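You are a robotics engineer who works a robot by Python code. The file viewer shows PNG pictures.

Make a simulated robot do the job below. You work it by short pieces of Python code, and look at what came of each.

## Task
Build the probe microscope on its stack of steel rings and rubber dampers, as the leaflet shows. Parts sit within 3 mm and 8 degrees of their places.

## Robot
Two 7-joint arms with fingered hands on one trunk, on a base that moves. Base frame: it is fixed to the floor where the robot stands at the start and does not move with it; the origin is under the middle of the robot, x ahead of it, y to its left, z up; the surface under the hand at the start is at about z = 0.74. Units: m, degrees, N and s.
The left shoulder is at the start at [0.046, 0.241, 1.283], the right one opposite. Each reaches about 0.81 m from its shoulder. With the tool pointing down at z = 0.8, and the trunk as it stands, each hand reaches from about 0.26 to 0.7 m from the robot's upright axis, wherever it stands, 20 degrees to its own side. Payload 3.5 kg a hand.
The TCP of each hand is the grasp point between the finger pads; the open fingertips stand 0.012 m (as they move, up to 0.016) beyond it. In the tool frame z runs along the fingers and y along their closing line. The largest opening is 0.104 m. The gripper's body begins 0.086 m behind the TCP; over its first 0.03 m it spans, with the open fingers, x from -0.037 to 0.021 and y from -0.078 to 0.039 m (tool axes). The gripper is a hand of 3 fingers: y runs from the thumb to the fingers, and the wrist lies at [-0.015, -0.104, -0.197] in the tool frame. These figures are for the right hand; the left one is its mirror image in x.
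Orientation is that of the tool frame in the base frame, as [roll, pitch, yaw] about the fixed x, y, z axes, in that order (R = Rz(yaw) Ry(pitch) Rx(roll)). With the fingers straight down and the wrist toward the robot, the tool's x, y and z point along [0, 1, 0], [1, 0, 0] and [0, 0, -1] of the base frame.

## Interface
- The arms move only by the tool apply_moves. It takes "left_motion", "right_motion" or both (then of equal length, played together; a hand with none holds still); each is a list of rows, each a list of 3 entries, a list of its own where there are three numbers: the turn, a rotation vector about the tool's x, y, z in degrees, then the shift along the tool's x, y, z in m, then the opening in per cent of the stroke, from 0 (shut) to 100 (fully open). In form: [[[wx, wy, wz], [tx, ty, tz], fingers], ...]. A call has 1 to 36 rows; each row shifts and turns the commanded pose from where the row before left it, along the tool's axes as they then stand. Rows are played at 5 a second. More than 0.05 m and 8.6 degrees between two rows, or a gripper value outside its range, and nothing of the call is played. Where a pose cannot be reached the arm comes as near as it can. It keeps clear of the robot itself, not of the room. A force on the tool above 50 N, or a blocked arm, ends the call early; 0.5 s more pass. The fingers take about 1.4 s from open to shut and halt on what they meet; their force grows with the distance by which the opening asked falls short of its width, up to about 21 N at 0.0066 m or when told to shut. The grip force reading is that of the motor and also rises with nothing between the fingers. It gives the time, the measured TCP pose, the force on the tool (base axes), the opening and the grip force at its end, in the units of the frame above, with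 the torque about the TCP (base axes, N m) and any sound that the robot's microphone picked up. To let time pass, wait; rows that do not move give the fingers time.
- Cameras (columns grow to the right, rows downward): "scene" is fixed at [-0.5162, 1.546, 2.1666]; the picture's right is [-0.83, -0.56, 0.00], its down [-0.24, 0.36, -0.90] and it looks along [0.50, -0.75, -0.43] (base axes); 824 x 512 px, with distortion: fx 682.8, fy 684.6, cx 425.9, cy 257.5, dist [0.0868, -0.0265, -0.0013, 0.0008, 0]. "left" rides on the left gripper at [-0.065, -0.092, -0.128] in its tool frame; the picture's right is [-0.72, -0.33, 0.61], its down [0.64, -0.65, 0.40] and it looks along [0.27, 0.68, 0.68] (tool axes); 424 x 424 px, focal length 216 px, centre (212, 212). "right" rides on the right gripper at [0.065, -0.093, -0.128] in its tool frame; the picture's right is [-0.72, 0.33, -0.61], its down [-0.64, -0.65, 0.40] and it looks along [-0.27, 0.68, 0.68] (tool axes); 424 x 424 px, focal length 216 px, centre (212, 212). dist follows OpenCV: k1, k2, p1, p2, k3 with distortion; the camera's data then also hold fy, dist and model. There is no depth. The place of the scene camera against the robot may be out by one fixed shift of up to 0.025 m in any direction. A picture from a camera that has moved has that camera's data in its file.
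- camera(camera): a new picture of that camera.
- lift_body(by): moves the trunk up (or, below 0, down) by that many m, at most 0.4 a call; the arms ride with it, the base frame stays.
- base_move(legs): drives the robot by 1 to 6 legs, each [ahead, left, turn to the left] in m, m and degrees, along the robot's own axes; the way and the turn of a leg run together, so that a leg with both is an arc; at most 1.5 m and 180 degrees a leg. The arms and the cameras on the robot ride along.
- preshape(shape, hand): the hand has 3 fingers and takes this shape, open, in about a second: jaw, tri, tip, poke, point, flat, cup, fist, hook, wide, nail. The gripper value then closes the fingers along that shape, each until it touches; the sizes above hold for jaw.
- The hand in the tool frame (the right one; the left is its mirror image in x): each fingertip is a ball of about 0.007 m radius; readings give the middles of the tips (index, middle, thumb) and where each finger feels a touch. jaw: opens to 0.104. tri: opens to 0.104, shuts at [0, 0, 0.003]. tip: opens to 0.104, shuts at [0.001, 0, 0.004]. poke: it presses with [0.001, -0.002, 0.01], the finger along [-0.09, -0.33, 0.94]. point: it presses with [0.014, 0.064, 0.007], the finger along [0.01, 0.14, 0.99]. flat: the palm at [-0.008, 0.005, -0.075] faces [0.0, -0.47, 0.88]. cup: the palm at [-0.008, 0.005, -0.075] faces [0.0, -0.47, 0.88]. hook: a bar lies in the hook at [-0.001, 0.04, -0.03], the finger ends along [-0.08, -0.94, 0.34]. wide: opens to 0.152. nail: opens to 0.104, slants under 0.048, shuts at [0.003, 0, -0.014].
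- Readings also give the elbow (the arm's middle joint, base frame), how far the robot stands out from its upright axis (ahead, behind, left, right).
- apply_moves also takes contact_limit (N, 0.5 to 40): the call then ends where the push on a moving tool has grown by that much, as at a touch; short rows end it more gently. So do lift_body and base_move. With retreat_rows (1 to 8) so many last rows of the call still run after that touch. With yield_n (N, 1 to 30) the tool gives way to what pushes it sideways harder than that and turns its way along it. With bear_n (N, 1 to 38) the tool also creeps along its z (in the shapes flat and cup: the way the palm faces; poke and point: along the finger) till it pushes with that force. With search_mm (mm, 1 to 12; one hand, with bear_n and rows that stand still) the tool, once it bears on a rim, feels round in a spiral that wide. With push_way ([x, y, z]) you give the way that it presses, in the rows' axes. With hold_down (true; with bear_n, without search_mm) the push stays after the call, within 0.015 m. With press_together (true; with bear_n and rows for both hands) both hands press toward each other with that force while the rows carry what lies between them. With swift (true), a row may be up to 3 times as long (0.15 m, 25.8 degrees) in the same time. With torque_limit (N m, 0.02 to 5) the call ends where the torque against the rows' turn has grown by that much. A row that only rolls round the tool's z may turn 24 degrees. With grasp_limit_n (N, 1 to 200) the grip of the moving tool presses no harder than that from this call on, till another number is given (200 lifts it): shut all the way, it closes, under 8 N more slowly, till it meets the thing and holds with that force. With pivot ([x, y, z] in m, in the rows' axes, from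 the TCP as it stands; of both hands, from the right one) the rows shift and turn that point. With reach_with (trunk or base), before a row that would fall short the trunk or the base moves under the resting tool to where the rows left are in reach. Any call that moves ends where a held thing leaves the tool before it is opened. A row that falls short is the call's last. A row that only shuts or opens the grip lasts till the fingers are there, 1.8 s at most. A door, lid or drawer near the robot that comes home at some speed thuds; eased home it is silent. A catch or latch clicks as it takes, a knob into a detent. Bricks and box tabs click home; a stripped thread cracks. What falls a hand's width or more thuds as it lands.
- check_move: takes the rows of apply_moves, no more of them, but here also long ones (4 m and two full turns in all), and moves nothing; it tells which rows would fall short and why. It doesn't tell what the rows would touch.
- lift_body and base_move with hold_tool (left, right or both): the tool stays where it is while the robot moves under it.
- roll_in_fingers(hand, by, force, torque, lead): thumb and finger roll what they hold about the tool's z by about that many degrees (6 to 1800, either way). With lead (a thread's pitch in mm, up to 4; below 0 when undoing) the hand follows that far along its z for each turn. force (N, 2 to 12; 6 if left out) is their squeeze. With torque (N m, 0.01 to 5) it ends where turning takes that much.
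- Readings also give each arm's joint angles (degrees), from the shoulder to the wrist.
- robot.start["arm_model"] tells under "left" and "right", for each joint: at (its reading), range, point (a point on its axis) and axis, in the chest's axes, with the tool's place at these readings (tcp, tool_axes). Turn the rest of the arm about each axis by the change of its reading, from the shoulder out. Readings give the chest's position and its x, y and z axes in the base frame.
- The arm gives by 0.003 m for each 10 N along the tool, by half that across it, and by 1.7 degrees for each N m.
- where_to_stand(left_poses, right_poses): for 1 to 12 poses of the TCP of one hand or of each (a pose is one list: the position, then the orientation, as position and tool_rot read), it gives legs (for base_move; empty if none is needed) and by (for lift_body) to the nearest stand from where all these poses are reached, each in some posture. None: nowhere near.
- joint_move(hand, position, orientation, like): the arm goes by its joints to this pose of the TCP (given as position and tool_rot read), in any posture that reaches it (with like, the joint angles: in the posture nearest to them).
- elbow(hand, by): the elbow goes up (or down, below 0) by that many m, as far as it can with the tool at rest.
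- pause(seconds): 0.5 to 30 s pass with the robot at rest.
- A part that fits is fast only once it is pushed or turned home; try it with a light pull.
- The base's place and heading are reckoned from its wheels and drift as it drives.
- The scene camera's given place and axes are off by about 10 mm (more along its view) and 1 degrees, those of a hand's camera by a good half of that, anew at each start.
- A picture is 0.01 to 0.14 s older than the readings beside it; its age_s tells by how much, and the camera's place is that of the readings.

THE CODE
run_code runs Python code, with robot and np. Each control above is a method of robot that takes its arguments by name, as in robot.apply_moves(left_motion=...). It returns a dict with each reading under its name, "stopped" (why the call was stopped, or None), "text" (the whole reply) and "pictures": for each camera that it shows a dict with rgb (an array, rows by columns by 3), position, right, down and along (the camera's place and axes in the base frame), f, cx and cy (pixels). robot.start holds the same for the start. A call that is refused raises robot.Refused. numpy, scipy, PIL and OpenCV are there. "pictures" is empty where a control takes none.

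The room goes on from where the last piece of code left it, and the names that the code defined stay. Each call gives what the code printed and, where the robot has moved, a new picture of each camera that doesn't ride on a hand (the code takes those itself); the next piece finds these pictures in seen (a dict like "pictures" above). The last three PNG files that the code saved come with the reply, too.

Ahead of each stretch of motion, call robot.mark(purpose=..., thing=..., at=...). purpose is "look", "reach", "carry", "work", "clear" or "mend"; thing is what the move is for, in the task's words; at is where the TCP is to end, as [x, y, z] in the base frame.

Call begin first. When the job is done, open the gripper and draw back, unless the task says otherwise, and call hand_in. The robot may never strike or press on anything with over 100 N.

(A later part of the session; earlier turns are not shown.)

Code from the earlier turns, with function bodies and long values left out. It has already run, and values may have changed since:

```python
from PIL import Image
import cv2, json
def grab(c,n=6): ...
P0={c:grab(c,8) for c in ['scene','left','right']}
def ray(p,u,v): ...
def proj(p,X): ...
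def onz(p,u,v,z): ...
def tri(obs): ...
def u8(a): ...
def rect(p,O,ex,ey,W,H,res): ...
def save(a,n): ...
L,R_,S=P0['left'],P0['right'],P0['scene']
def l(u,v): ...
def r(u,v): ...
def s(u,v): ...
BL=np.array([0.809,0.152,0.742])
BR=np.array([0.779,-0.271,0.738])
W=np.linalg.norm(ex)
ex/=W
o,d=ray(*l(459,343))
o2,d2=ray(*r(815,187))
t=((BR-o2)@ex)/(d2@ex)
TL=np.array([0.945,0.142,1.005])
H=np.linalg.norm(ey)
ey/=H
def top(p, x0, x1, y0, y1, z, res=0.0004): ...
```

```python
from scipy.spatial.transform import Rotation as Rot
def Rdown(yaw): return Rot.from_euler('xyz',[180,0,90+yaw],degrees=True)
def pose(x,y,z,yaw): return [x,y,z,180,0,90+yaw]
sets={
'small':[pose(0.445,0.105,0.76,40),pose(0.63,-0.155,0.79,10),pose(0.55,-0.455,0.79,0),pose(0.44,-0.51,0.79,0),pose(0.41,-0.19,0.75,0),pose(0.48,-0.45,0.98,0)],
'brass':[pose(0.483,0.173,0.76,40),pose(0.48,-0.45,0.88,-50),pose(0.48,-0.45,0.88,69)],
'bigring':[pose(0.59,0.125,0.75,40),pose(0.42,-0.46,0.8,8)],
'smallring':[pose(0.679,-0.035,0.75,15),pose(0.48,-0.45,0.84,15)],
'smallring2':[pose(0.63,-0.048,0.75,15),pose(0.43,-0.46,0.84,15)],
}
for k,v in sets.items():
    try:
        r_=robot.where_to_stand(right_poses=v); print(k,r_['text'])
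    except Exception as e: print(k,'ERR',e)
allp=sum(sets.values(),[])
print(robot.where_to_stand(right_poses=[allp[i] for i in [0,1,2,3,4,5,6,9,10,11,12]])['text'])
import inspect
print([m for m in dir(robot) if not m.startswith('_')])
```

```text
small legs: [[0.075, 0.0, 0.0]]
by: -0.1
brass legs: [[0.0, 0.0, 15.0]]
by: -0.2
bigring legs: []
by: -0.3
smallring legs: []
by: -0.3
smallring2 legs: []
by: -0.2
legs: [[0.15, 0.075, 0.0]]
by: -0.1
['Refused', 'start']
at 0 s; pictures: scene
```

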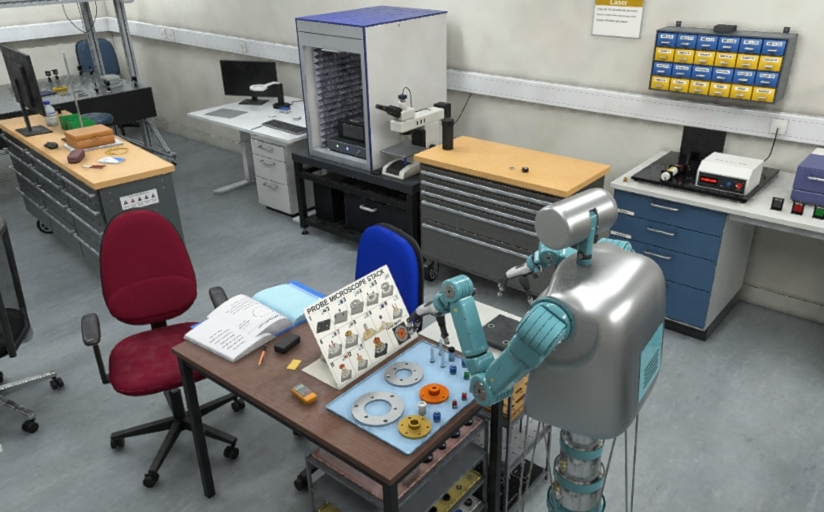

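```python
from scipy.optimize import least_squares
AM=robot.start['arm_model']
def fk(h,q,full=False):
    m=AM[h]; R=np.eye(3); t=np.zeros(3); pts=[]
    for i in range(7):
        a=np.array(m['axis'][i]); a=a/np.linalg.norm(a); p=np.array(m['point'][i])
        pts.append(R@p+t)
        Ri=Rot.from_rotvec(a*np.radians(q[i]-m['at'][i])).as_matrix()
        t=R@(p-Ri@p)+t; R=R@Ri
    pos=R@np.array(m['tcp'])+t; Rt=R@np.array(m['tool_axes']).T
    return (pos,Rt,pts) if full else (pos,Rt)
def chest(rd): return np.array(rd['chest position']),np.array(rd['chest axes']).T
def ik(h,pos,R,ch,q0):
    c,C=ch; pc=C.T@(np.array(pos)-c); Rc=C.T@R
    rg=np.array(AM[h]['range'])
    def f(q):
        p,Rt=fk(h,q)
        return np.r_[(p-pc)*1000,Rot.from_matrix(Rc.T@Rt).as_rotvec()*300,(q-q0)*0.003]
    s_=least_squares(f,np.clip(q0,rg[:,0]+2.1,rg[:,1]-2.1),bounds=(rg[:,0]+2,rg[:,1]-2))
    el=C@fk(h,s_.x,True)[2][3]+c
    return s_.x,np.linalg.norm(s_.fun[:6]),el
st=robot.start
c,C=chest(st)
p,Rt=fk('right',st['right_joint angles']); print(C@p+c, st['right_position'])
for dz,dx in [(-0.15,0),(-0.2,0),(-0.2,0.05)]:
  print('dz',dz,dx)
  for pz in allp:
    q,e,el=ik('right',pz[:3],Rot.from_euler('xyz',pz[3:],degrees=True).as_matrix(),(c+[dx,0,dz],C),np.array(st['right_joint angles']))
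    print(pz[:3],pz[5]-90,np.round(q),round(e,1),np.round(el,2))
def toolT(rd,h): return np.array(rd[h+'_position']),Rot.from_euler('xyz',rd[h+'_tool_rot'],degrees=True).as_matrix()
for h,p in [('right',R_),('left',L)]:
    t,R=toolT(st,h)
    print(h,R.T@(p['position']-t),R.T@p['right'],R.T@p['down'],R.T@p['along'])
    im=cv2.resize(u8(p['rgb']),None,fx=6,fy=6,interpolation=cv2.INTER_CUBIC)
    for ft in st[h+'_fingertips']:
        X=t+R@ft; uv=proj(p,X); rad=0.007*p['f']/((X-p['position'])@p['along'])
        print(uv,rad)
        cv2.circle(im,tuple(np.int32((uv+.5)*6)),int(rad*6),(255,0,0),1)
    save(im[150*6:380*6,130*6:300*6],h+'.png')
```

```text
[ 0.39598329 -0.34005039  0.99460127] [0.3968, -0.3416, 0.9943]
dz -0.15 0
[0.445, 0.105, 0.76] 40 [ 33.  -7. -48.  87.  10. -75.  12.] 0.0 [ 0.2  -0.18  0.88]
[0.63, -0.155, 0.79] 10 [ 48.  10. -27.  70.  19. -70.  12.] 0.0 [ 0.27 -0.28  0.94]
[0.55, -0.455, 0.79] 0 [ 31.  42.  -7.  79.  44. -66.  -3.] 0.0 [ 0.17 -0.44  0.94]
[0.44, -0.51, 0.79] 0 [  0.  53.  13.  95.  56. -63.  -4.] 0.0 [ 0.06 -0.48  0.96]
[0.41, -0.19, 0.75] 0 [  8.  26. -26. 124.   5. -83.  35.] 0.0 [ 0.09 -0.36  0.86]
[0.48, -0.45, 0.98] 0 [ 35.  57.   2. 104.  57. -93.  11.] 0.0 [ 0.15 -0.49  1.01]
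[0.483, 0.173, 0.76] 40 [ 42. -20. -46.  62.   8. -65.  11.] 0.0 [ 0.23 -0.12  0.93]
[0.48, -0.45, 0.88] -50 [  29.   42.   -6.  108.   15. -105.   54.] 0.0 [ 0.16 -0.44  0.94]
[0.48, -0.45, 0.88] 69 [  46.   45.   -0.   65.   73. -106.  -75.] 0.0 [ 0.21 -0.45  0.99]
[0.59, 0.125, 0.75] 40 [ 73. -21. -89.  17.  75. -36.   0.] 2.5 [ 0.3  -0.1   1.03]
[0.42, -0.46, 0.8] 8 [ -6.  52.  16. 106.  58. -65.  -5.] 0.0 [ 0.04 -0.48  0.95]
[0.679, -0.035, 0.75] 15 [ 71. -12. -44.  11.  31. -39.   9.] 7.9 [ 0.32 -0.16  1.04]
[0.48, -0.45, 0.84] 15 [ 17.  52.   4.  95.  61. -73. -13.] 0.0 [ 0.11 -0.48  0.96]
[0.63, -0.048, 0.75] 15 [ 51.  -3. -31.  54.  12. -60.  14.] 0.0 [ 0.28 -0.21  0.95]
[0.43, -0.46, 0.84] 15 [  1.  54.  17. 104.  64. -73. -13.] 0.0 [ 0.06 -0.49  0.96]
dz -0.2 0
[0.445, 0.105, 0.76] 40 [ 37.  -7. -48.  93.  13. -83.  14.] 0.0 [ 0.22 -0.18  0.85]
[0.63, -0.155, 0.79] 10 [ 52.  11. -27.  74.  21. -77.  14.] 0.0 [ 0.28 -0.28  0.9 ]
[0.55, -0.455, 0.79] 0 [ 34.  44.  -6.  83.  45. -73.  -0.] 0.0 [ 0.18 -0.45  0.91]
[0.44, -0.51, 0.79] 0 [  2.  56.  17.  99.  58. -70.  -2.] 0.0 [ 0.07 -0.49  0.92]
[0.41, -0.19, 0.75] 0 [ 14.  27. -26. 130.  10. -93.  36.] 0.0 [ 0.12 -0.37  0.82]
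[0.48, -0.45, 0.98] 0 [  46.   57.   -1.  102.   58. -101.   10.] 0.0 [ 0.18 -0.49  0.98]
[0.483, 0.173, 0.76] 40 [ 46. -20. -46.  68.  10. -73.  13.] 0.0 [ 0.24 -0.12  0.89]
[0.48, -0.45, 0.88] -50 [  36.   44.   -6.  109.   18. -112.   53.] 0.0 [ 0.18 -0.45  0.91]
[0.48, -0.45, 0.88] 69 [  52.   46.   -1.   66.   74. -111.  -70.] 0.0 [ 0.22 -0.46  0.96]
[0.59, 0.125, 0.75] 40 [ 63. -21. -36.  35.  22. -56.  -3.] 0.0 [ 0.29 -0.12  0.96]
[0.42, -0.46, 0.8] 8 [ -3.  54.  20. 110.  60. -74.  -3.] 0.0 [ 0.05 -0.49  0.91]
[0.679, -0.035, 0.75] 15 [ 68. -11. -27.  26.  14. -52.   8.] 0.0 [ 0.32 -0.17  0.98]
[0.48, -0.45, 0.84] 15 [ 22.  54.   5.  98.  63. -80. -10.] 0.0 [ 0.13 -0.49  0.93]
[0.63, -0.048, 0.75] 15 [ 53.  -2. -32.  61.  14. -69.  15.] 0.0 [ 0.29 -0.22  0.9 ]
[0.43, -0.46, 0.84] 15 [  6.  57.  19. 107.  67. -80. -10.] 0.0 [ 0.08 -0.5   0.93]
dz -0.2 0.05
[0.445, 0.105, 0.76] 40 [ 32.  -5. -52. 103.   9. -88.  18.] 0.0 [ 0.25 -0.19  0.83]
[0.63, -0.155, 0.79] 10 [ 44.  15. -28.  91.  21. -84.  19.] 0.0 [ 0.3  -0.31  0.87]
[0.55, -0.455, 0.79] 0 [ 21.  51.  -0.  96.  49. -73.   5.] 0.0 [ 0.18 -0.47  0.91]
[0.44, -0.51, 0.79] 0 [-11.  50.  31. 108.  58. -74.  -4.] 0.0 [ 0.07 -0.48  0.9 ]
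[0.41, -0.19, 0.75] 0 [  6.  29. -26. 140.   6. -95.  38.] 0.0 [ 0.13 -0.38  0.82]
[0.48, -0.45, 0.98] 0 [ 30.  67.  10. 112.  68. -97.  17.] 0.0 [ 0.17 -0.52  0.99]
[0.483, 0.173, 0.76] 40 [ 39. -17. -51.  81.   7. -80.  18.] 0.0 [ 0.27 -0.13  0.86]
[0.48, -0.45, 0.88] -50 [  26.   53.   -2.  121.   27. -113.   61.] 0.0 [ 0.19 -0.48  0.92]
[0.48, -0.45, 0.88] 69 [-49. 104.  42.  81. 137. -69. -79.] 0.0 [ 0.18 -0.53  1.12]
[0.59, 0.125, 0.75] 40 [ 50. -16. -40.  61.  16. -68.   4.] 0.0 [ 0.32 -0.14  0.9 ]
[0.42, -0.46, 0.8] 8 [-14.  48.  33. 118.  60. -78.  -6.] 0.0 [ 0.06 -0.47  0.9 ]
[0.679, -0.035, 0.75] 15 [ 53.  -3. -32.  60.  13. -68.  16.] 0.0 [ 0.34 -0.21  0.91]
[0.48, -0.45, 0.84] 15 [  6.  57.  18. 109.  66. -80.  -8.] 0.0 [ 0.13 -0.5   0.93]
[0.63, -0.048, 0.75] 15 [ 44.   3. -34.  79.  12. -77.  20.] 0.0 [ 0.31 -0.24  0.87]
[0.43, -0.46, 0.84] 15 [ -6.  51.  34. 116.  67. -85. -11.] 0.0 [ 0.09 -0.48  0.91]
right [ 0.06602156 -0.0933     -0.12688496] [-0.71832937  0.327      -0.61405466] [-0.64170466 -0.6525      0.40318063] [-0.26888467  0.6837      0.67853174]
[224.90574302 203.71890206] 7.290769937810286
[237.51167112 214.65247948] 7.095026084305227
[178.52395969 332.1619938 ] 11.736225594129053
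left [-0.064  -0.0924 -0.1274] [-0.7188 -0.3249  0.6147] [ 0.6407 -0.6527  0.4043] [0.2699 0.6844 0.6774]
[200.52572813 203.45217068] 7.327883309858872
[189.36762825 213.90588426] 7.098605305261589
[249.79720771 332.62168996] 11.77335349756309
at 0 s; pictures: right.png, left.png
```

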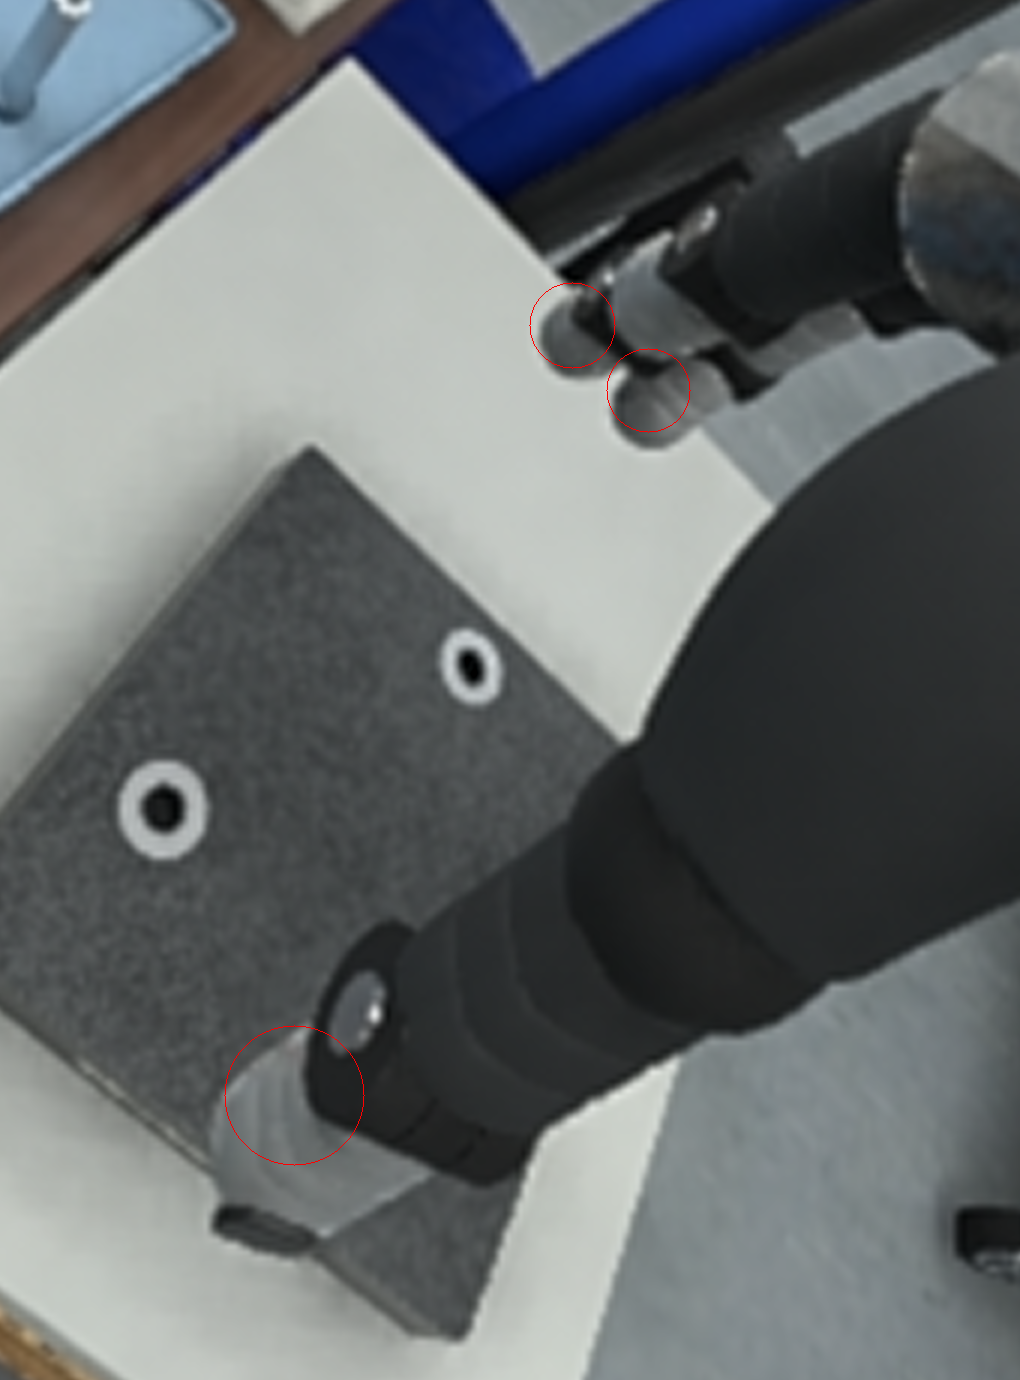

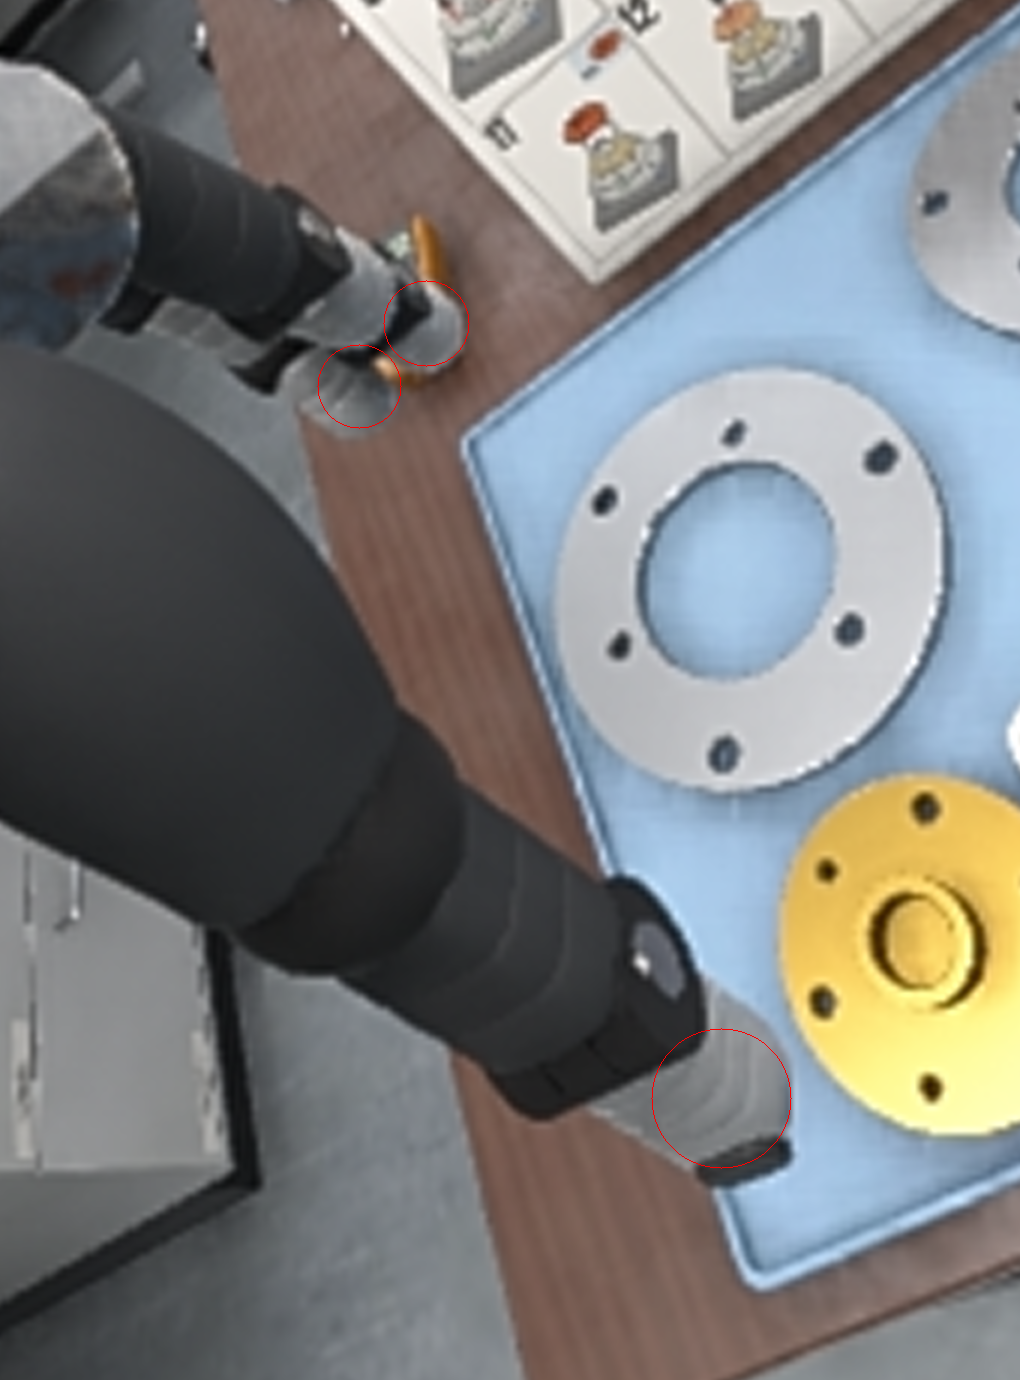

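```python
VIEWS={}
def view(name,c='right',n=4):
    acc=None
    for i in range(n):
        rd=robot.camera(camera=c); p=rd['pictures'][c]
        acc=p['rgb'].astype(np.float32) if acc is None else acc+p['rgb']
    q=dict(p); q['rgb']=acc/n; q['cam']=c
    q['rd']={k:v for k,v in rd.items() if k not in('pictures','text')}
    VIEWS[name]=q
    return q
a=view('r0','right',6);b=view('l0','left',6);view('s0','scene',6)
print(a['rd'])
for h,p in [('right',a),('left',b)]:
    if h+'_position' in p['rd']:
        t,R=toolT(p['rd'],h); print(h,R.T@(p['position']-t),R.T@p['right'],R.T@p['down'],R.T@p['along'])
robot.mark(purpose='reach',thing='blue rubber damper',at=[0.397,-0.342,0.83])
rd=robot.lift_body(by=-0.16)
print(rd['text'])
a=view('r1','right',6);b=view('l1','left',6)
for h,p in [('right',a),('left',b)]:
    t,R=toolT(rd,h); print(h,R.T@(p['position']-t),R.T@p['right'],R.T@p['down'],R.T@p['along'])
def big(p,name,k=3): save(cv2.resize(p['rgb'],None,fx=k,fy=k,interpolation=cv2.INTER_CUBIC),name)
big(a,'right.png');big(b,'left.png')
```

```text
{'stopped': None, 'taken': ''}
time_s: 2.5
left_position: [0.4643, 0.1095, 0.8626]
left_tool_rot: [-174.5, 0.1, 90.0]
left_force: [-0.5, -1.0, 0.4]
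left_moment: [0.01, -0.01, 0.02]
left_opening: 0.1037
left_finger_force: 0.0
left_shape: jaw
left_fingertips: [[-0.0056, 0.0579, 0.0025], [0.0108, 0.0596, 0.0041], [0.0005, -0.0585, 0.0025]]
left_joint angles: [29.3, -12.5, -17.8, 126.1, -17.5, -115.1, 7.3]
left_elbow: [0.2072, 0.1676, 0.8536]
right_position: [0.3978, -0.3409, 0.8339]
right_tool_rot: [179.9, -0.1, 90.0]
right_force: [0.1, 0.6, 0.7]
right_moment: [-0.01, 0.02, -0.02]
right_opening: 0.1039
right_finger_force: 0.1
right_shape: jaw
right_fingertips: [[0.0064, 0.0579, 0.0032], [-0.0111, 0.0591, 0.0035], [-0.0003, -0.0584, 0.0018]]
right_joint angles: [-7.7, 52.2, 14.4, 141.0, 39.8, -80.0, 31.7]
right_elbow: [0.0564, -0.4835, 0.9423]
trunk travel left (down, up): [-0.219, 0.535]
robot x, y, heading: [-0.0009, -0.0001, 0.2]
stands out: [0.545, 0.24, 0.303, 0.561]
chest position: [0.0731, 0.0004, 1.1261]
chest axes: [[0.9796, 0.0, -0.2012], [0.0, 1.0, 0.0], [0.2012, 0.0, 0.9796]]
the left hand was carried 0.01 m aside
right [ 0.06542243 -0.09477752 -0.12755162] [-0.71772745  0.32747315 -0.61458299] [-0.64200448 -0.65280251  0.40194136] [-0.2695831   0.68311627  0.67882382]
left [-0.06513465 -0.09370655 -0.12598516] [-0.71978818 -0.32352164  0.61419295] [ 0.63989785 -0.65225398  0.40637031] [0.26919026 0.68549016 0.67644419]
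at 3 s; pictures: scene, right.png, left.png
```

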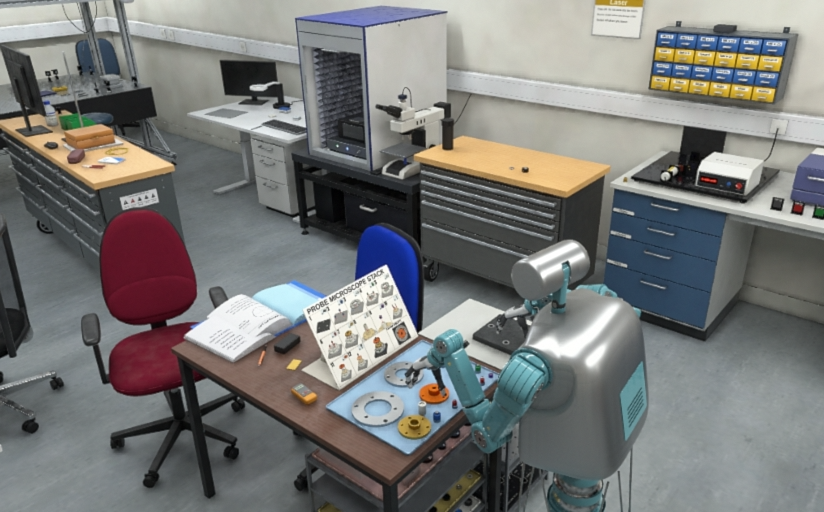

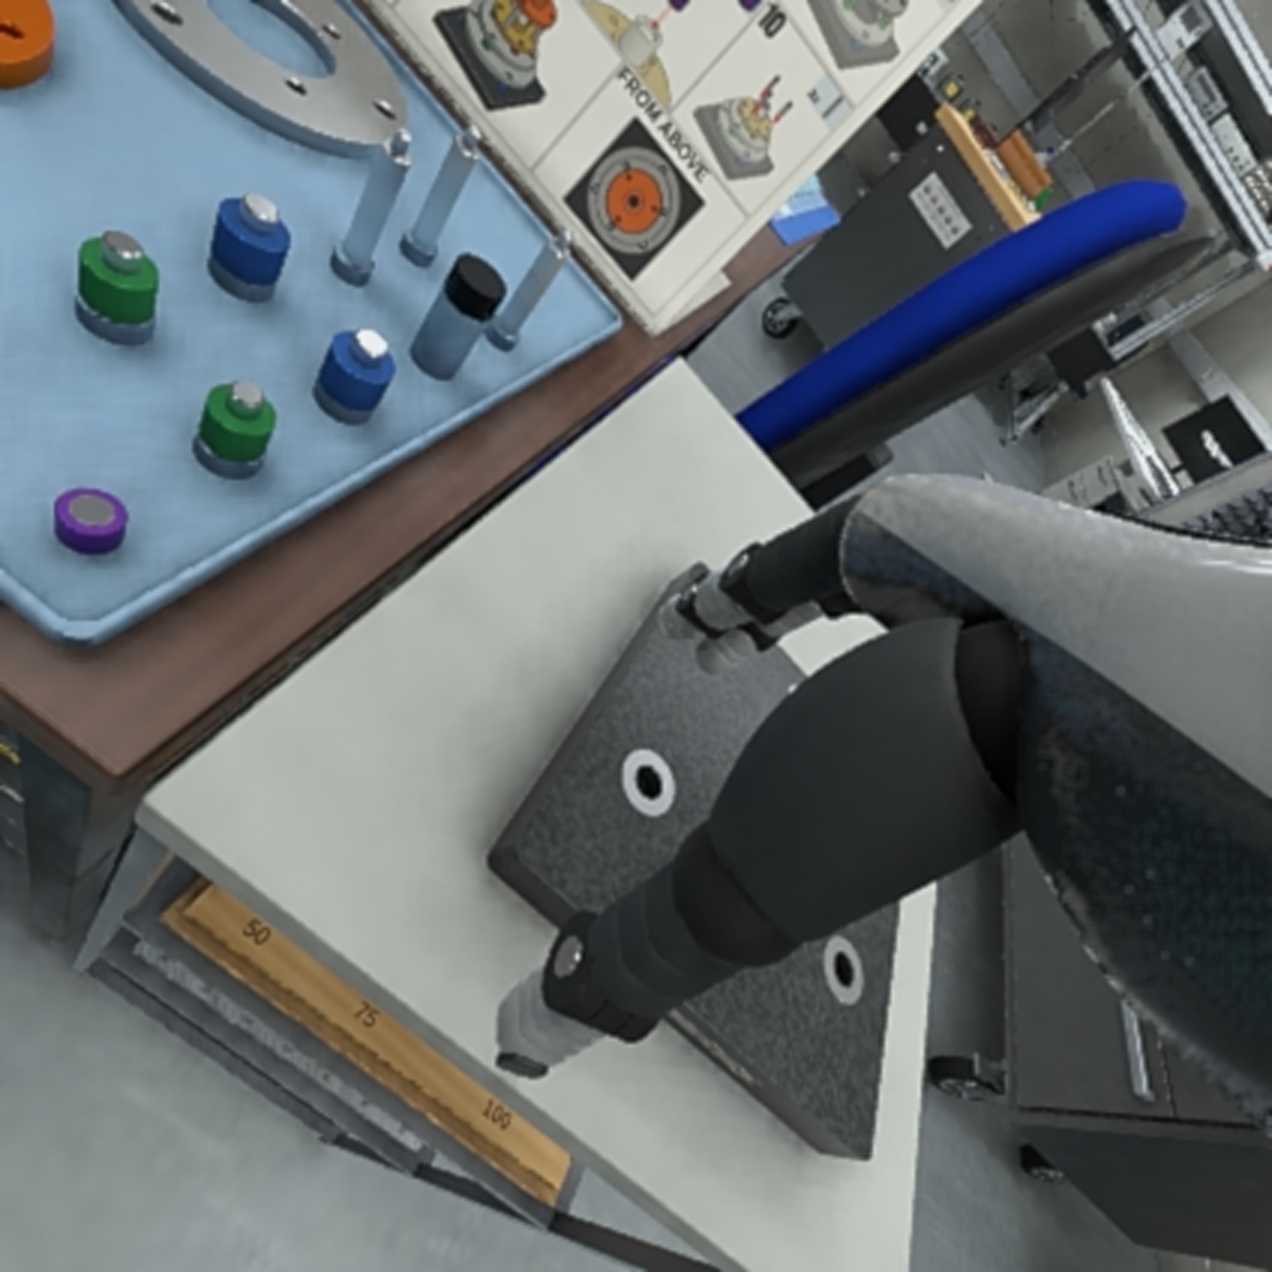

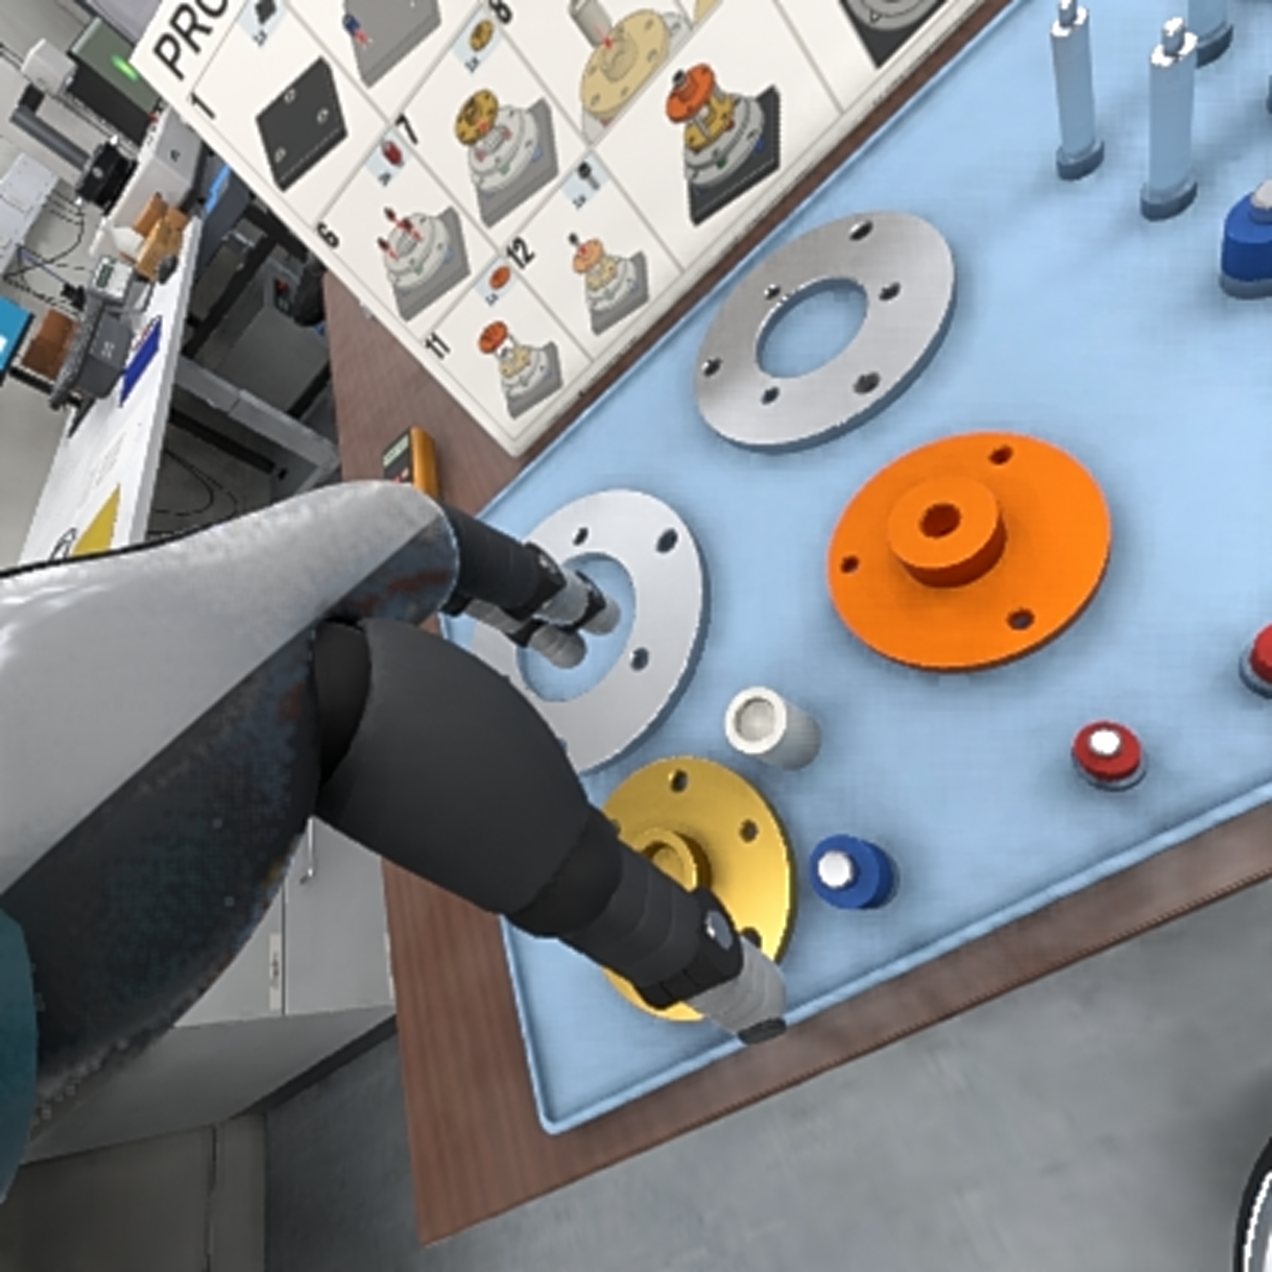

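```python
for i in range(2):
    rd=robot.pause(seconds=0.5)
    for h in ['right','left']:
        p=robot.camera(camera=h)['pictures'][h]
        t,R=toolT(rd,h); print(h,t,rd[h+'_tool_rot'],p['position'],np.round(R.T@(p['position']-t),4),np.round(R.T@p['along'],4),rd[h+'_force'])
print(VIEWS['r1']['position'],VIEWS['l1']['position'])
print(rd['text'])
c,C=chest(rd)
for h in ['right','left']:
    p,Rt=fk(h,rd[h+'_joint angles']); print(C@p+c)
for pz in allp:
    q,e,el=ik('right',pz[:3],Rot.from_euler('xyz',pz[3:],degrees=True).as_matrix(),(c,C),np.array(rd['right_joint angles']))
    print(pz[:3],pz[5]-90,np.round(q),round(e,1),np.round(el,2))
```

```text
right [ 0.3978 -0.3408  0.8335] [-180.0, -0.1, 90.0] [ 0.3029 -0.2756  0.9611] [ 0.0654 -0.0949 -0.1275] [-0.2694  0.6838  0.6782] [0.2, 0.3, -0.4]
left [0.4643 0.1096 0.8621] [-174.6, 0.0, 90.0] [0.3832 0.0447 0.9967] [-0.0649 -0.0934 -0.1264] [0.2681 0.6838 0.6786] [0.1, 0.2, 0.8]
right [ 0.3978 -0.3408  0.8334] [-180.0, -0.1, 90.0] [ 0.3029 -0.2756  0.9611] [ 0.0654 -0.0949 -0.1276] [-0.2693  0.6838  0.6782] [-0.4, -0.2, 0.2]
left [0.4666 0.1105 0.8597] [-174.6, 0.0, 90.0] [0.3832 0.0447 0.9966] [-0.0658 -0.0959 -0.1284] [0.2681 0.6838 0.6786] [0.2, -0.2, -0.1]
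[ 0.3028 -0.2757  0.9614] [0.3831 0.0446 0.9971]
time_s: 3.5
left_position: [0.4666, 0.1105, 0.8597]
left_tool_rot: [-174.6, 0.0, 90.0]
left_force: [0.2, -0.2, -0.1]
left_mean force: [0.06, 0.01, 0.11]
left_moment: [0.0, -0.02, 0.03]
left_opening: 0.1037
left_finger_force: 0.1
left_shape: jaw
left_fingertips: [[-0.0056, 0.0579, 0.0025], [0.0108, 0.0596, 0.0041], [0.0005, -0.0585, 0.0025]]
left_joint angles: [29.3, -12.4, -17.8, 126.1, -17.5, -115.1, 7.3]
left_elbow: [0.2072, 0.1676, 0.8536]
right_position: [0.3978, -0.3408, 0.8334]
right_tool_rot: [-180.0, -0.1, 90.0]
right_force: [-0.4, -0.2, 0.2]
right_mean force: [0.28, -0.25, -0.03]
right_moment: [0.02, 0.01, -0.02]
right_opening: 0.1039
right_finger_force: 0.0
right_shape: jaw
right_fingertips: [[0.0064, 0.0579, 0.0032], [-0.0111, 0.0591, 0.0035], [-0.0003, -0.0584, 0.0018]]
right_joint angles: [-7.7, 52.2, 14.3, 140.9, 39.8, -79.9, 31.7]
right_elbow: [0.0564, -0.4835, 0.9423]
trunk travel left (down, up): [-0.219, 0.535]
robot x, y, heading: [-0.0008, -0.0001, 0.2]
stands out: [0.545, 0.24, 0.303, 0.561]
chest position: [0.0732, 0.0004, 1.126]
chest axes: [[0.9795, 0.0, -0.2013], [0.0, 1.0, 0.0], [0.2013, 0.0, 0.9795]]
[ 0.39792252 -0.34142708  0.8337517 ]
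[0.46618901 0.1104766  0.86148353]
[0.445, 0.105, 0.76] 40 [ 33.  -7. -49.  99.   4. -82.  13.] 0.0 [ 0.22 -0.18  0.85]
[0.63, -0.155, 0.79] 10 [ 47.  13. -25.  87.  17. -79.  15.] 0.0 [ 0.29 -0.29  0.9 ]
[0.55, -0.455, 0.79] 0 [ 26.  47.  -1.  93.  46. -69.   3.] 0.0 [ 0.17 -0.46  0.93]
[0.44, -0.51, 0.79] 0 [ -8.  53.  26. 105.  59. -64.  -3.] 0.0 [ 0.06 -0.49  0.95]
[0.41, -0.19, 0.75] 0 [  7.  26. -24. 135.   2. -87.  34.] 0.0 [ 0.1  -0.36  0.84]
[0.48, -0.45, 0.98] 0 [ 26.  69.  13. 114.  68. -87.  18.] 0.0 [ 0.14 -0.52  1.03]
[0.483, 0.173, 0.76] 40 [ 41. -19. -48.  77.   2. -74.  13.] 0.0 [ 0.25 -0.12  0.89]
[0.48, -0.45, 0.88] -50 [  27.   46.    1.  120.   20. -110.   57.] 0.0 [ 0.18 -0.46  0.93]
[0.48, -0.45, 0.88] 69 [-54. 104.  49.  80. 137. -65. -82.] 0.0 [ 0.19 -0.53  1.14]
[0.59, 0.125, 0.75] 40 [ 55. -19. -36.  54.  12. -62.  -0.] 0.0 [ 0.3  -0.13  0.93]
[0.42, -0.46, 0.8] 8 [-12.  51.  28. 115.  60. -66.  -4.] 0.0 [ 0.04 -0.48  0.95]
[0.679, -0.035, 0.75] 15 [ 59.  -6. -28.  53.   8. -62.  13.] 0.0 [ 0.33 -0.19  0.94]
[0.48, -0.45, 0.84] 15 [  9.  57.  15. 107.  65. -72.  -9.] 0.0 [ 0.11 -0.5   0.96]
[0.63, -0.048, 0.75] 15 [ 48.  -0. -31.  74.   8. -71.  16.] 0.0 [ 0.29 -0.22  0.9 ]
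[0.43, -0.46, 0.84] 15 [ -6.  53.  30. 114.  68. -74. -12.] 0.0 [ 0.07 -0.49  0.95]
at 4 s; pictures: scene
```

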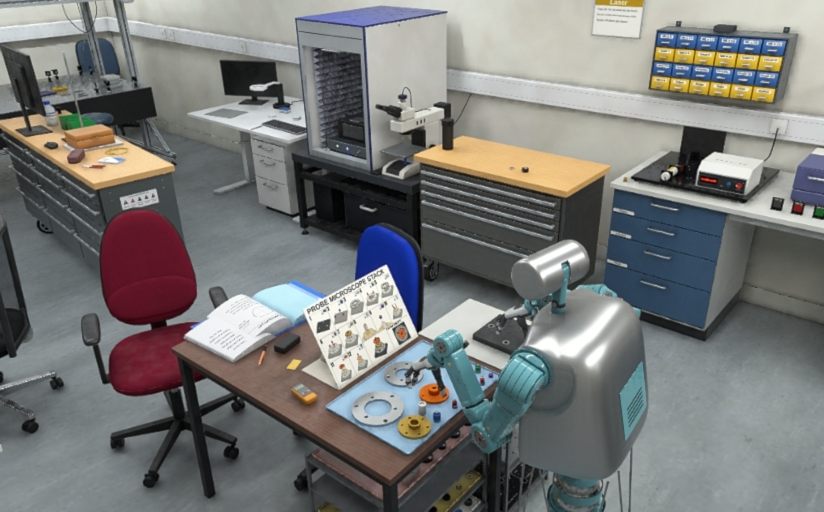

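```python
def o3(n,u,v): return (VIEWS[n],(u+.5)/3-.5,(v+.5)/3-.5)
F={'holeA':[('r0',472,854),('r1',649,782)],
'purple':[('r0',75,704),('r1',91,510)],
'green1':[('r0',177,612),('r1',246,392)],
'green2':[('r0',96,519),('r1',122,244)],
'blue1':[('r0',270,551),('r1',371,342)],
'blue2':[('r0',192,463),('r1',260,206)],
'probe':[('r0',356,488),('r1',478,280)],
'post3':[('r0',431,441),('r1',564,235)],
'post1':[('r0',358,374),('r1',471,134)],
'post2':[('r0',297,400),('r1',402,137)],
'srh':[('r0',305,324),('r1',384,108)],
'srh2':[('r0',233,324),('r1',296,85)],
'cartc':[('r0',567,480),('r1',682,357)],
'cartn':[('r0',107,884),('r1',144,800)],
'tablen':[('r0',90,870),('r1',118,775)],
'basec':[('r0',347,914),('r1',488,858)],
'basec2':[('r0',622,1117),('r1',871,1158)],
'L_blue3':[('l0',980,918),('l1',834,869)],
'L_red1':[('l0',1150,851),('l1',1105,741)],
'L_tube':[('l0',917,819),('l1',756,720)],
'L_orange':[('l0',1040,696),('l1',940,520)],
'L_orh':[('l0',1095,764),('l1',1020,619)],
'L_srh':[('l0',970,467),('l1',862,229)],
'L_srh3':[('l0',980,584),('l1',866,382)],
'L_brh':[('l0',830,679),('l1',667,540)],
'L_brass':[('l0',853,854),('l1',679,780)],
}
for k,v in F.items():
    X,e=tri([o3(*a) for a in v]); print(k,np.round(X,4),np.round(e[0]*1000,1))
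def crop(p,u0,v0,w,h,k=8): return cv2.resize(p['rgb'][v0:v0+h,u0:u0+w],None,fx=k,fy=k,interpolation=cv2.INTER_CUBIC)
save(crop(VIEWS['r1'],0,20,210,180,7),'right.png')
save(top(VIEWS['s0'] if False else view('s1','scene',6),0.25,0.80,-0.65,0.28,0.775,0.0006),'s.png')
```

```text
holeA [ 0.4436 -0.3855  0.7657] 0.1
purple [ 0.3996 -0.1924  0.7604] 0.0
green1 [ 0.4524 -0.1926  0.7788] 0.1
green2 [ 0.4667 -0.1376  0.7774] 0.1
blue1 [ 0.5099 -0.1974  0.7788] 0.6
blue2 [ 0.5222 -0.1392  0.78  ] 0.4
probe [ 0.5706 -0.2027  0.7928] 0.6
post3 [ 0.6272 -0.2112  0.8082] 0.3
post1 [ 0.6287 -0.1543  0.8077] 0.1
post2 [ 0.5779 -0.1504  0.8097] 0.1
srh [ 0.6857 -0.0876  0.7546] 0.1
srh2 [ 0.6422 -0.0674  0.7525] 0.1
cartc [ 0.7801 -0.2961  0.7387] 0.4
cartn [ 0.3526 -0.254   0.7331] 0.3
tablen [ 0.3534 -0.245   0.7373] 0.4
basec [ 0.3907 -0.3492  0.7437] 0.4
basec2 [ 0.3722 -0.5346  0.7673] 0.3
L_blue3 [0.4416 0.1045 0.7697] 2.6
L_red1 [0.4345 0.0133 0.7374] 1.8
L_tube [0.5099 0.1028 0.7536] 1.6
L_orange [ 0.5328 -0.0037  0.7457] 0.5
L_orh [ 4.917e-01 -7.000e-04  7.156e-01] 0.8
L_srh [ 0.7089 -0.0908  0.7403] 0.8
L_srh3 [ 0.6245 -0.0312  0.7381] 0.3
L_brh [0.6398 0.0946 0.7362] 0.7
L_brass [0.5194 0.154  0.7367] 2.0
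at 4 s; pictures: right.png, s.png
```

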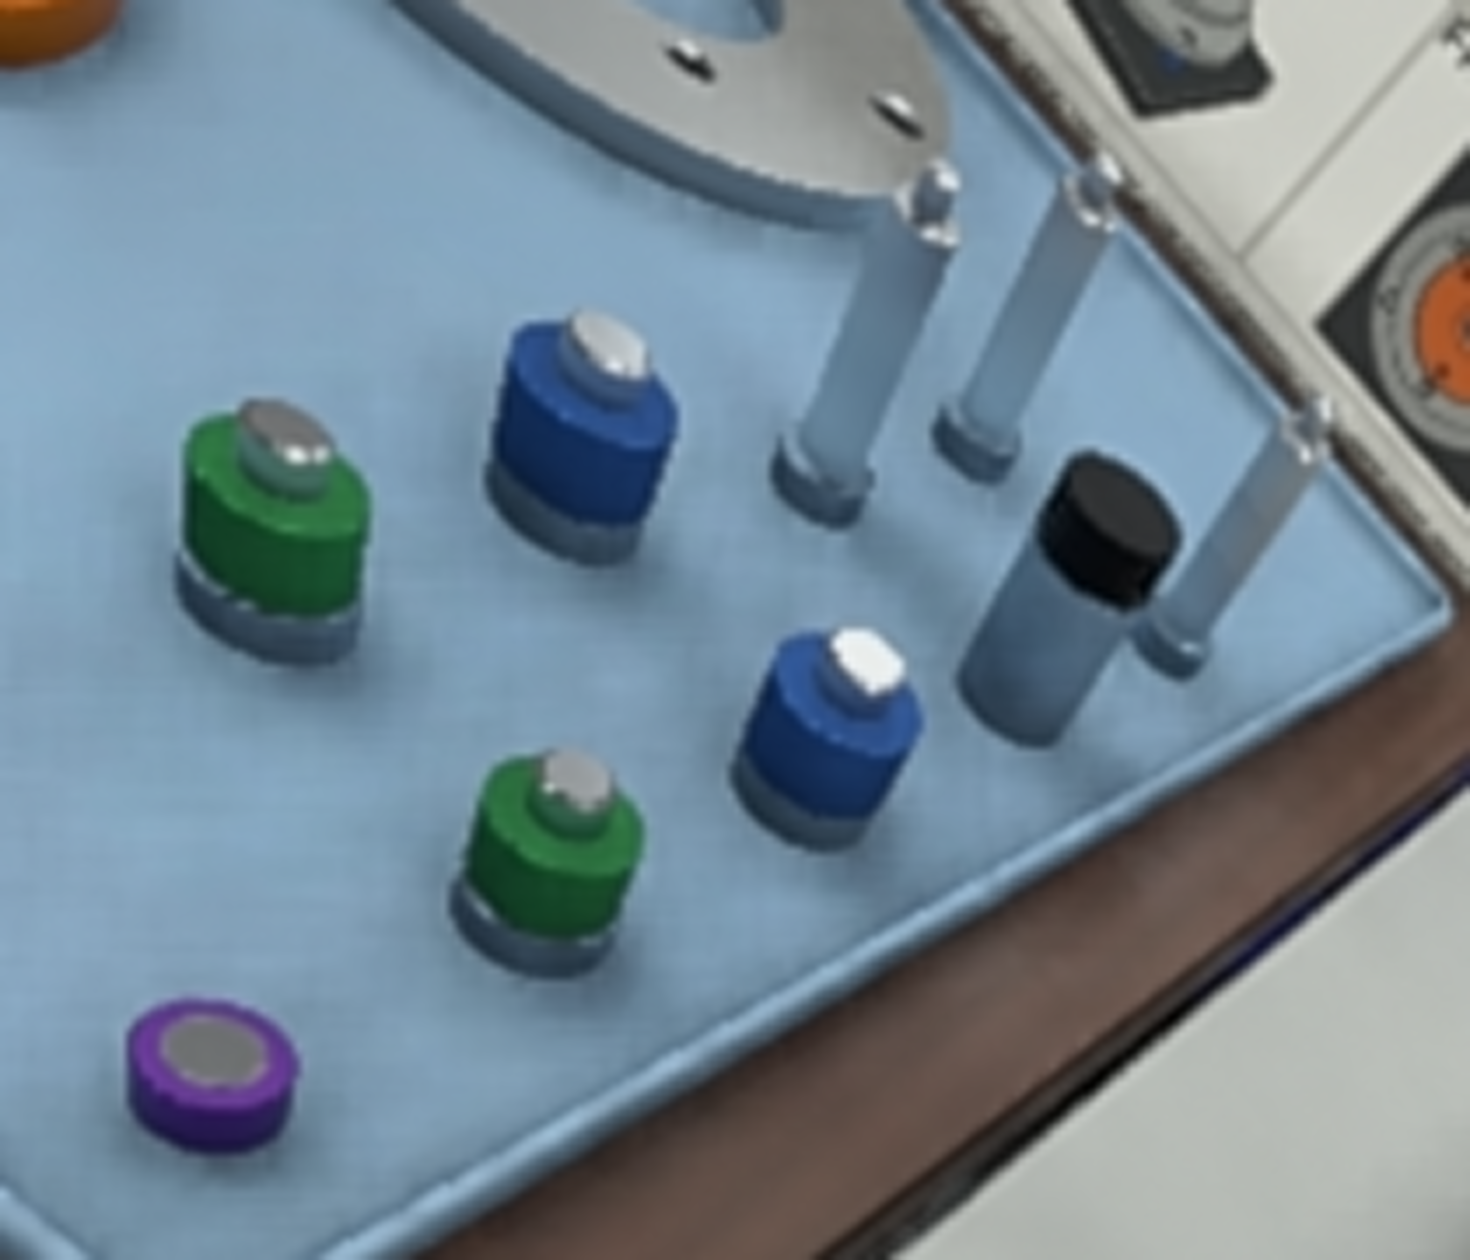

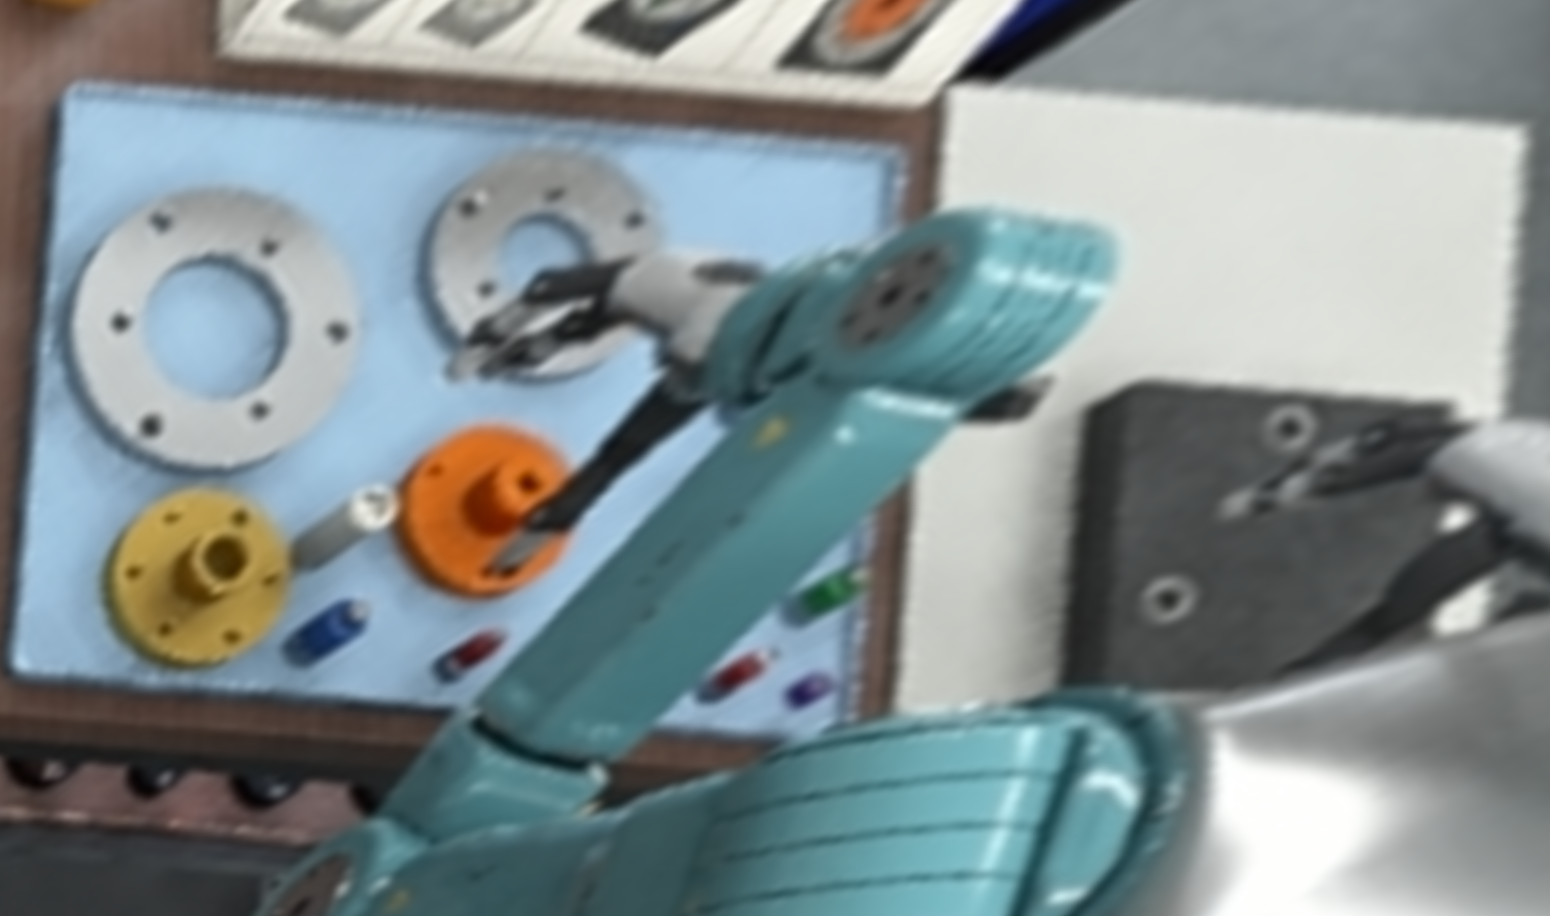

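```python
from scipy.spatial.transform import Slerp
from scipy.interpolate import CubicSpline, PchipInterpolator
def orth(M):
    U,_,Vt=np.linalg.svd(M); return U@Vt
MR=orth(np.array([[-0.7182,0.3270,-0.6143],[-0.6418,-0.6527,0.4028],[-0.2692,0.6836,0.6785]]).T)
MOUNT={'right':(np.array([0.065,-0.093,-0.128]),MR)}
ML=MR.copy(); ML[0,:]*=-1; ML[:,0]*=-1
MOUNT['left']=(np.array([-0.065,-0.093,-0.128]),ML)
def camR(p): return orth(np.array([p['right'],p['down'],p['along']]).T)
def tool_of(p,h):
    mt,mR=MOUNT[h]; R=camR(p)@mR.T
    return np.array(p['position'])-R@mt,R
def now(h='right'):
    return tool_of(robot.camera(camera=h)['pictures'][h],h)
def yawof(R): return np.degrees(np.arctan2(R[1,1],R[0,1]))
def show(h='right'):
    t,R=now(h); print(h,'tool',np.round(t,4),'rpy',np.round(Rot.from_matrix(R).as_euler('xyz',degrees=True),2))
def RD(yaw): return Rdown(yaw).as_matrix()
def path(p0,R0,pts,R1,n=None,vmax=0.04,wmax=6.5,rot_span=(0,1),ease=True):
    """smooth path through pts; returns list of (p,R)"""
    W=np.array([p0]+[np.array(q,float) for q in pts])
    d=np.r_[0,np.cumsum(np.linalg.norm(np.diff(W,axis=0),axis=1)+1e-9)]
    f=PchipInterpolator(d,W) if len(W)>2 else (lambda s: W[0]+np.outer(s/d[-1],W[1]-W[0]))
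    dense=f(np.linspace(0,d[-1],400)); sl=np.r_[0,np.cumsum(np.linalg.norm(np.diff(dense,axis=0),axis=1)+1e-12)]
    rv=Rot.from_matrix(R0.T@R1).as_rotvec(); ang=np.degrees(np.linalg.norm(rv))
    if n is None: n=int(max(2,np.ceil(1.3*sl[-1]/vmax),np.ceil(1.3*ang/wmax/(rot_span[1]-rot_span[0]))))
    u=np.arange(1,n+1)/n
    s=0.5*u+0.5*(3*u*u-2*u**3) if ease else u
    out=[]
    for si in s:
        p=np.array([np.interp(si*sl[-1],sl,dense[:,k]) for k in range(3)])
        a=np.clip((si-rot_span[0])/(rot_span[1]-rot_span[0]),0,1)
        out.append((p,R0@Rot.from_rotvec(rv*a).as_matrix()))
    return out
def rows_of(p0,R0,ps,g):
    rows=[];g=np.broadcast_to(g,len(ps))
    for (p,R),gi in zip(ps,g):
        rows.append([[float(v) for v in Rot.from_matrix(R0.T@R).as_rotvec(degrees=True)],[float(v) for v in R0.T@(p-p0)],float(gi)])
        p0,R0=p,R
    return rows
def brief(rd,h='right'):
    ks=['stopped','time_s']+[k for k in rd if k.startswith(h+'_')]
    print({k.replace(h+'_',''):rd[k] for k in ks})
    extra=[ln for ln in rd['text'].split('\n') if not any(ln.startswith(x) for x in('left_','right_','time_s','trunk travel','robot x','stands out','chest '))]
    if extra: print('  >>',extra)
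show('right');show('left')
for yaw in [0,-20,-35]:
    print(ik('left',[0.50,0.37,0.89],RD(yaw),(c,C),np.array(rd['left_joint angles'])))
pr,Rr=now('right');pl,Rl=now('left')
psr=path(pr,Rr,[[0.45,-0.27,0.86],[0.505,-0.2,0.845]],RD(22),n=10)
psl=path(pl,Rl,[[0.485,0.2,0.885],[0.50,0.37,0.89]],RD(-25),n=10)
rr=rows_of(pr,Rr,psr,45);rl=rows_of(pl,Rl,psl,100)
print(robot.check_move(left_motion=rl,right_motion=rr)['text'])
```

```text
right tool [ 0.396  -0.3404  0.833 ] rpy [ 1.7998e+02 -8.0000e-02  9.0010e+01]
left tool [0.4638 0.1094 0.8603] rpy [-174.67    0.19   90.12]
(array([  36.66688198,   10.78160243,   23.30582299,  120.77431363,
         15.75302446, -113.        ,  -14.99755282]), np.float64(0.00018619566139701984), array([0.24123613, 0.30842978, 0.86670832]))
(array([  36.88594166,   18.15928923,   23.7528899 ,  114.3227928 ,
         34.58128518, -113.        ,  -25.14813235]), np.float64(0.00023893330254947593), array([0.23736164, 0.34583316, 0.87734055]))
(array([  38.01784373,   23.53673263,   22.04633209,  107.84838453,
         46.84916618, -113.        ,  -33.88394513]), np.float64(0.0002695774298732821), array([0.2376764 , 0.37116707, 0.89003375]))
left hand would fall short: row 1, 2, 3, 4, 6, 7, 8, 9, 10 (row 1: the arm would meet the robot's body; short by 0.009 m and 1.0 degrees; another posture of the arm reaches the last pose; with reach_with the robot looks for a place from which the rows are in reach)
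left fingertips at the last pose, as now bent (base frame): [[0.552, 0.34, 0.888], [0.56, 0.355, 0.887], [0.449, 0.395, 0.889]]
right fingertips at the last pose, as now bent (base frame): [[0.558, -0.174, 0.842], [0.565, -0.189, 0.841], [0.451, -0.223, 0.843]]
at 4 s; pictures: scene
```

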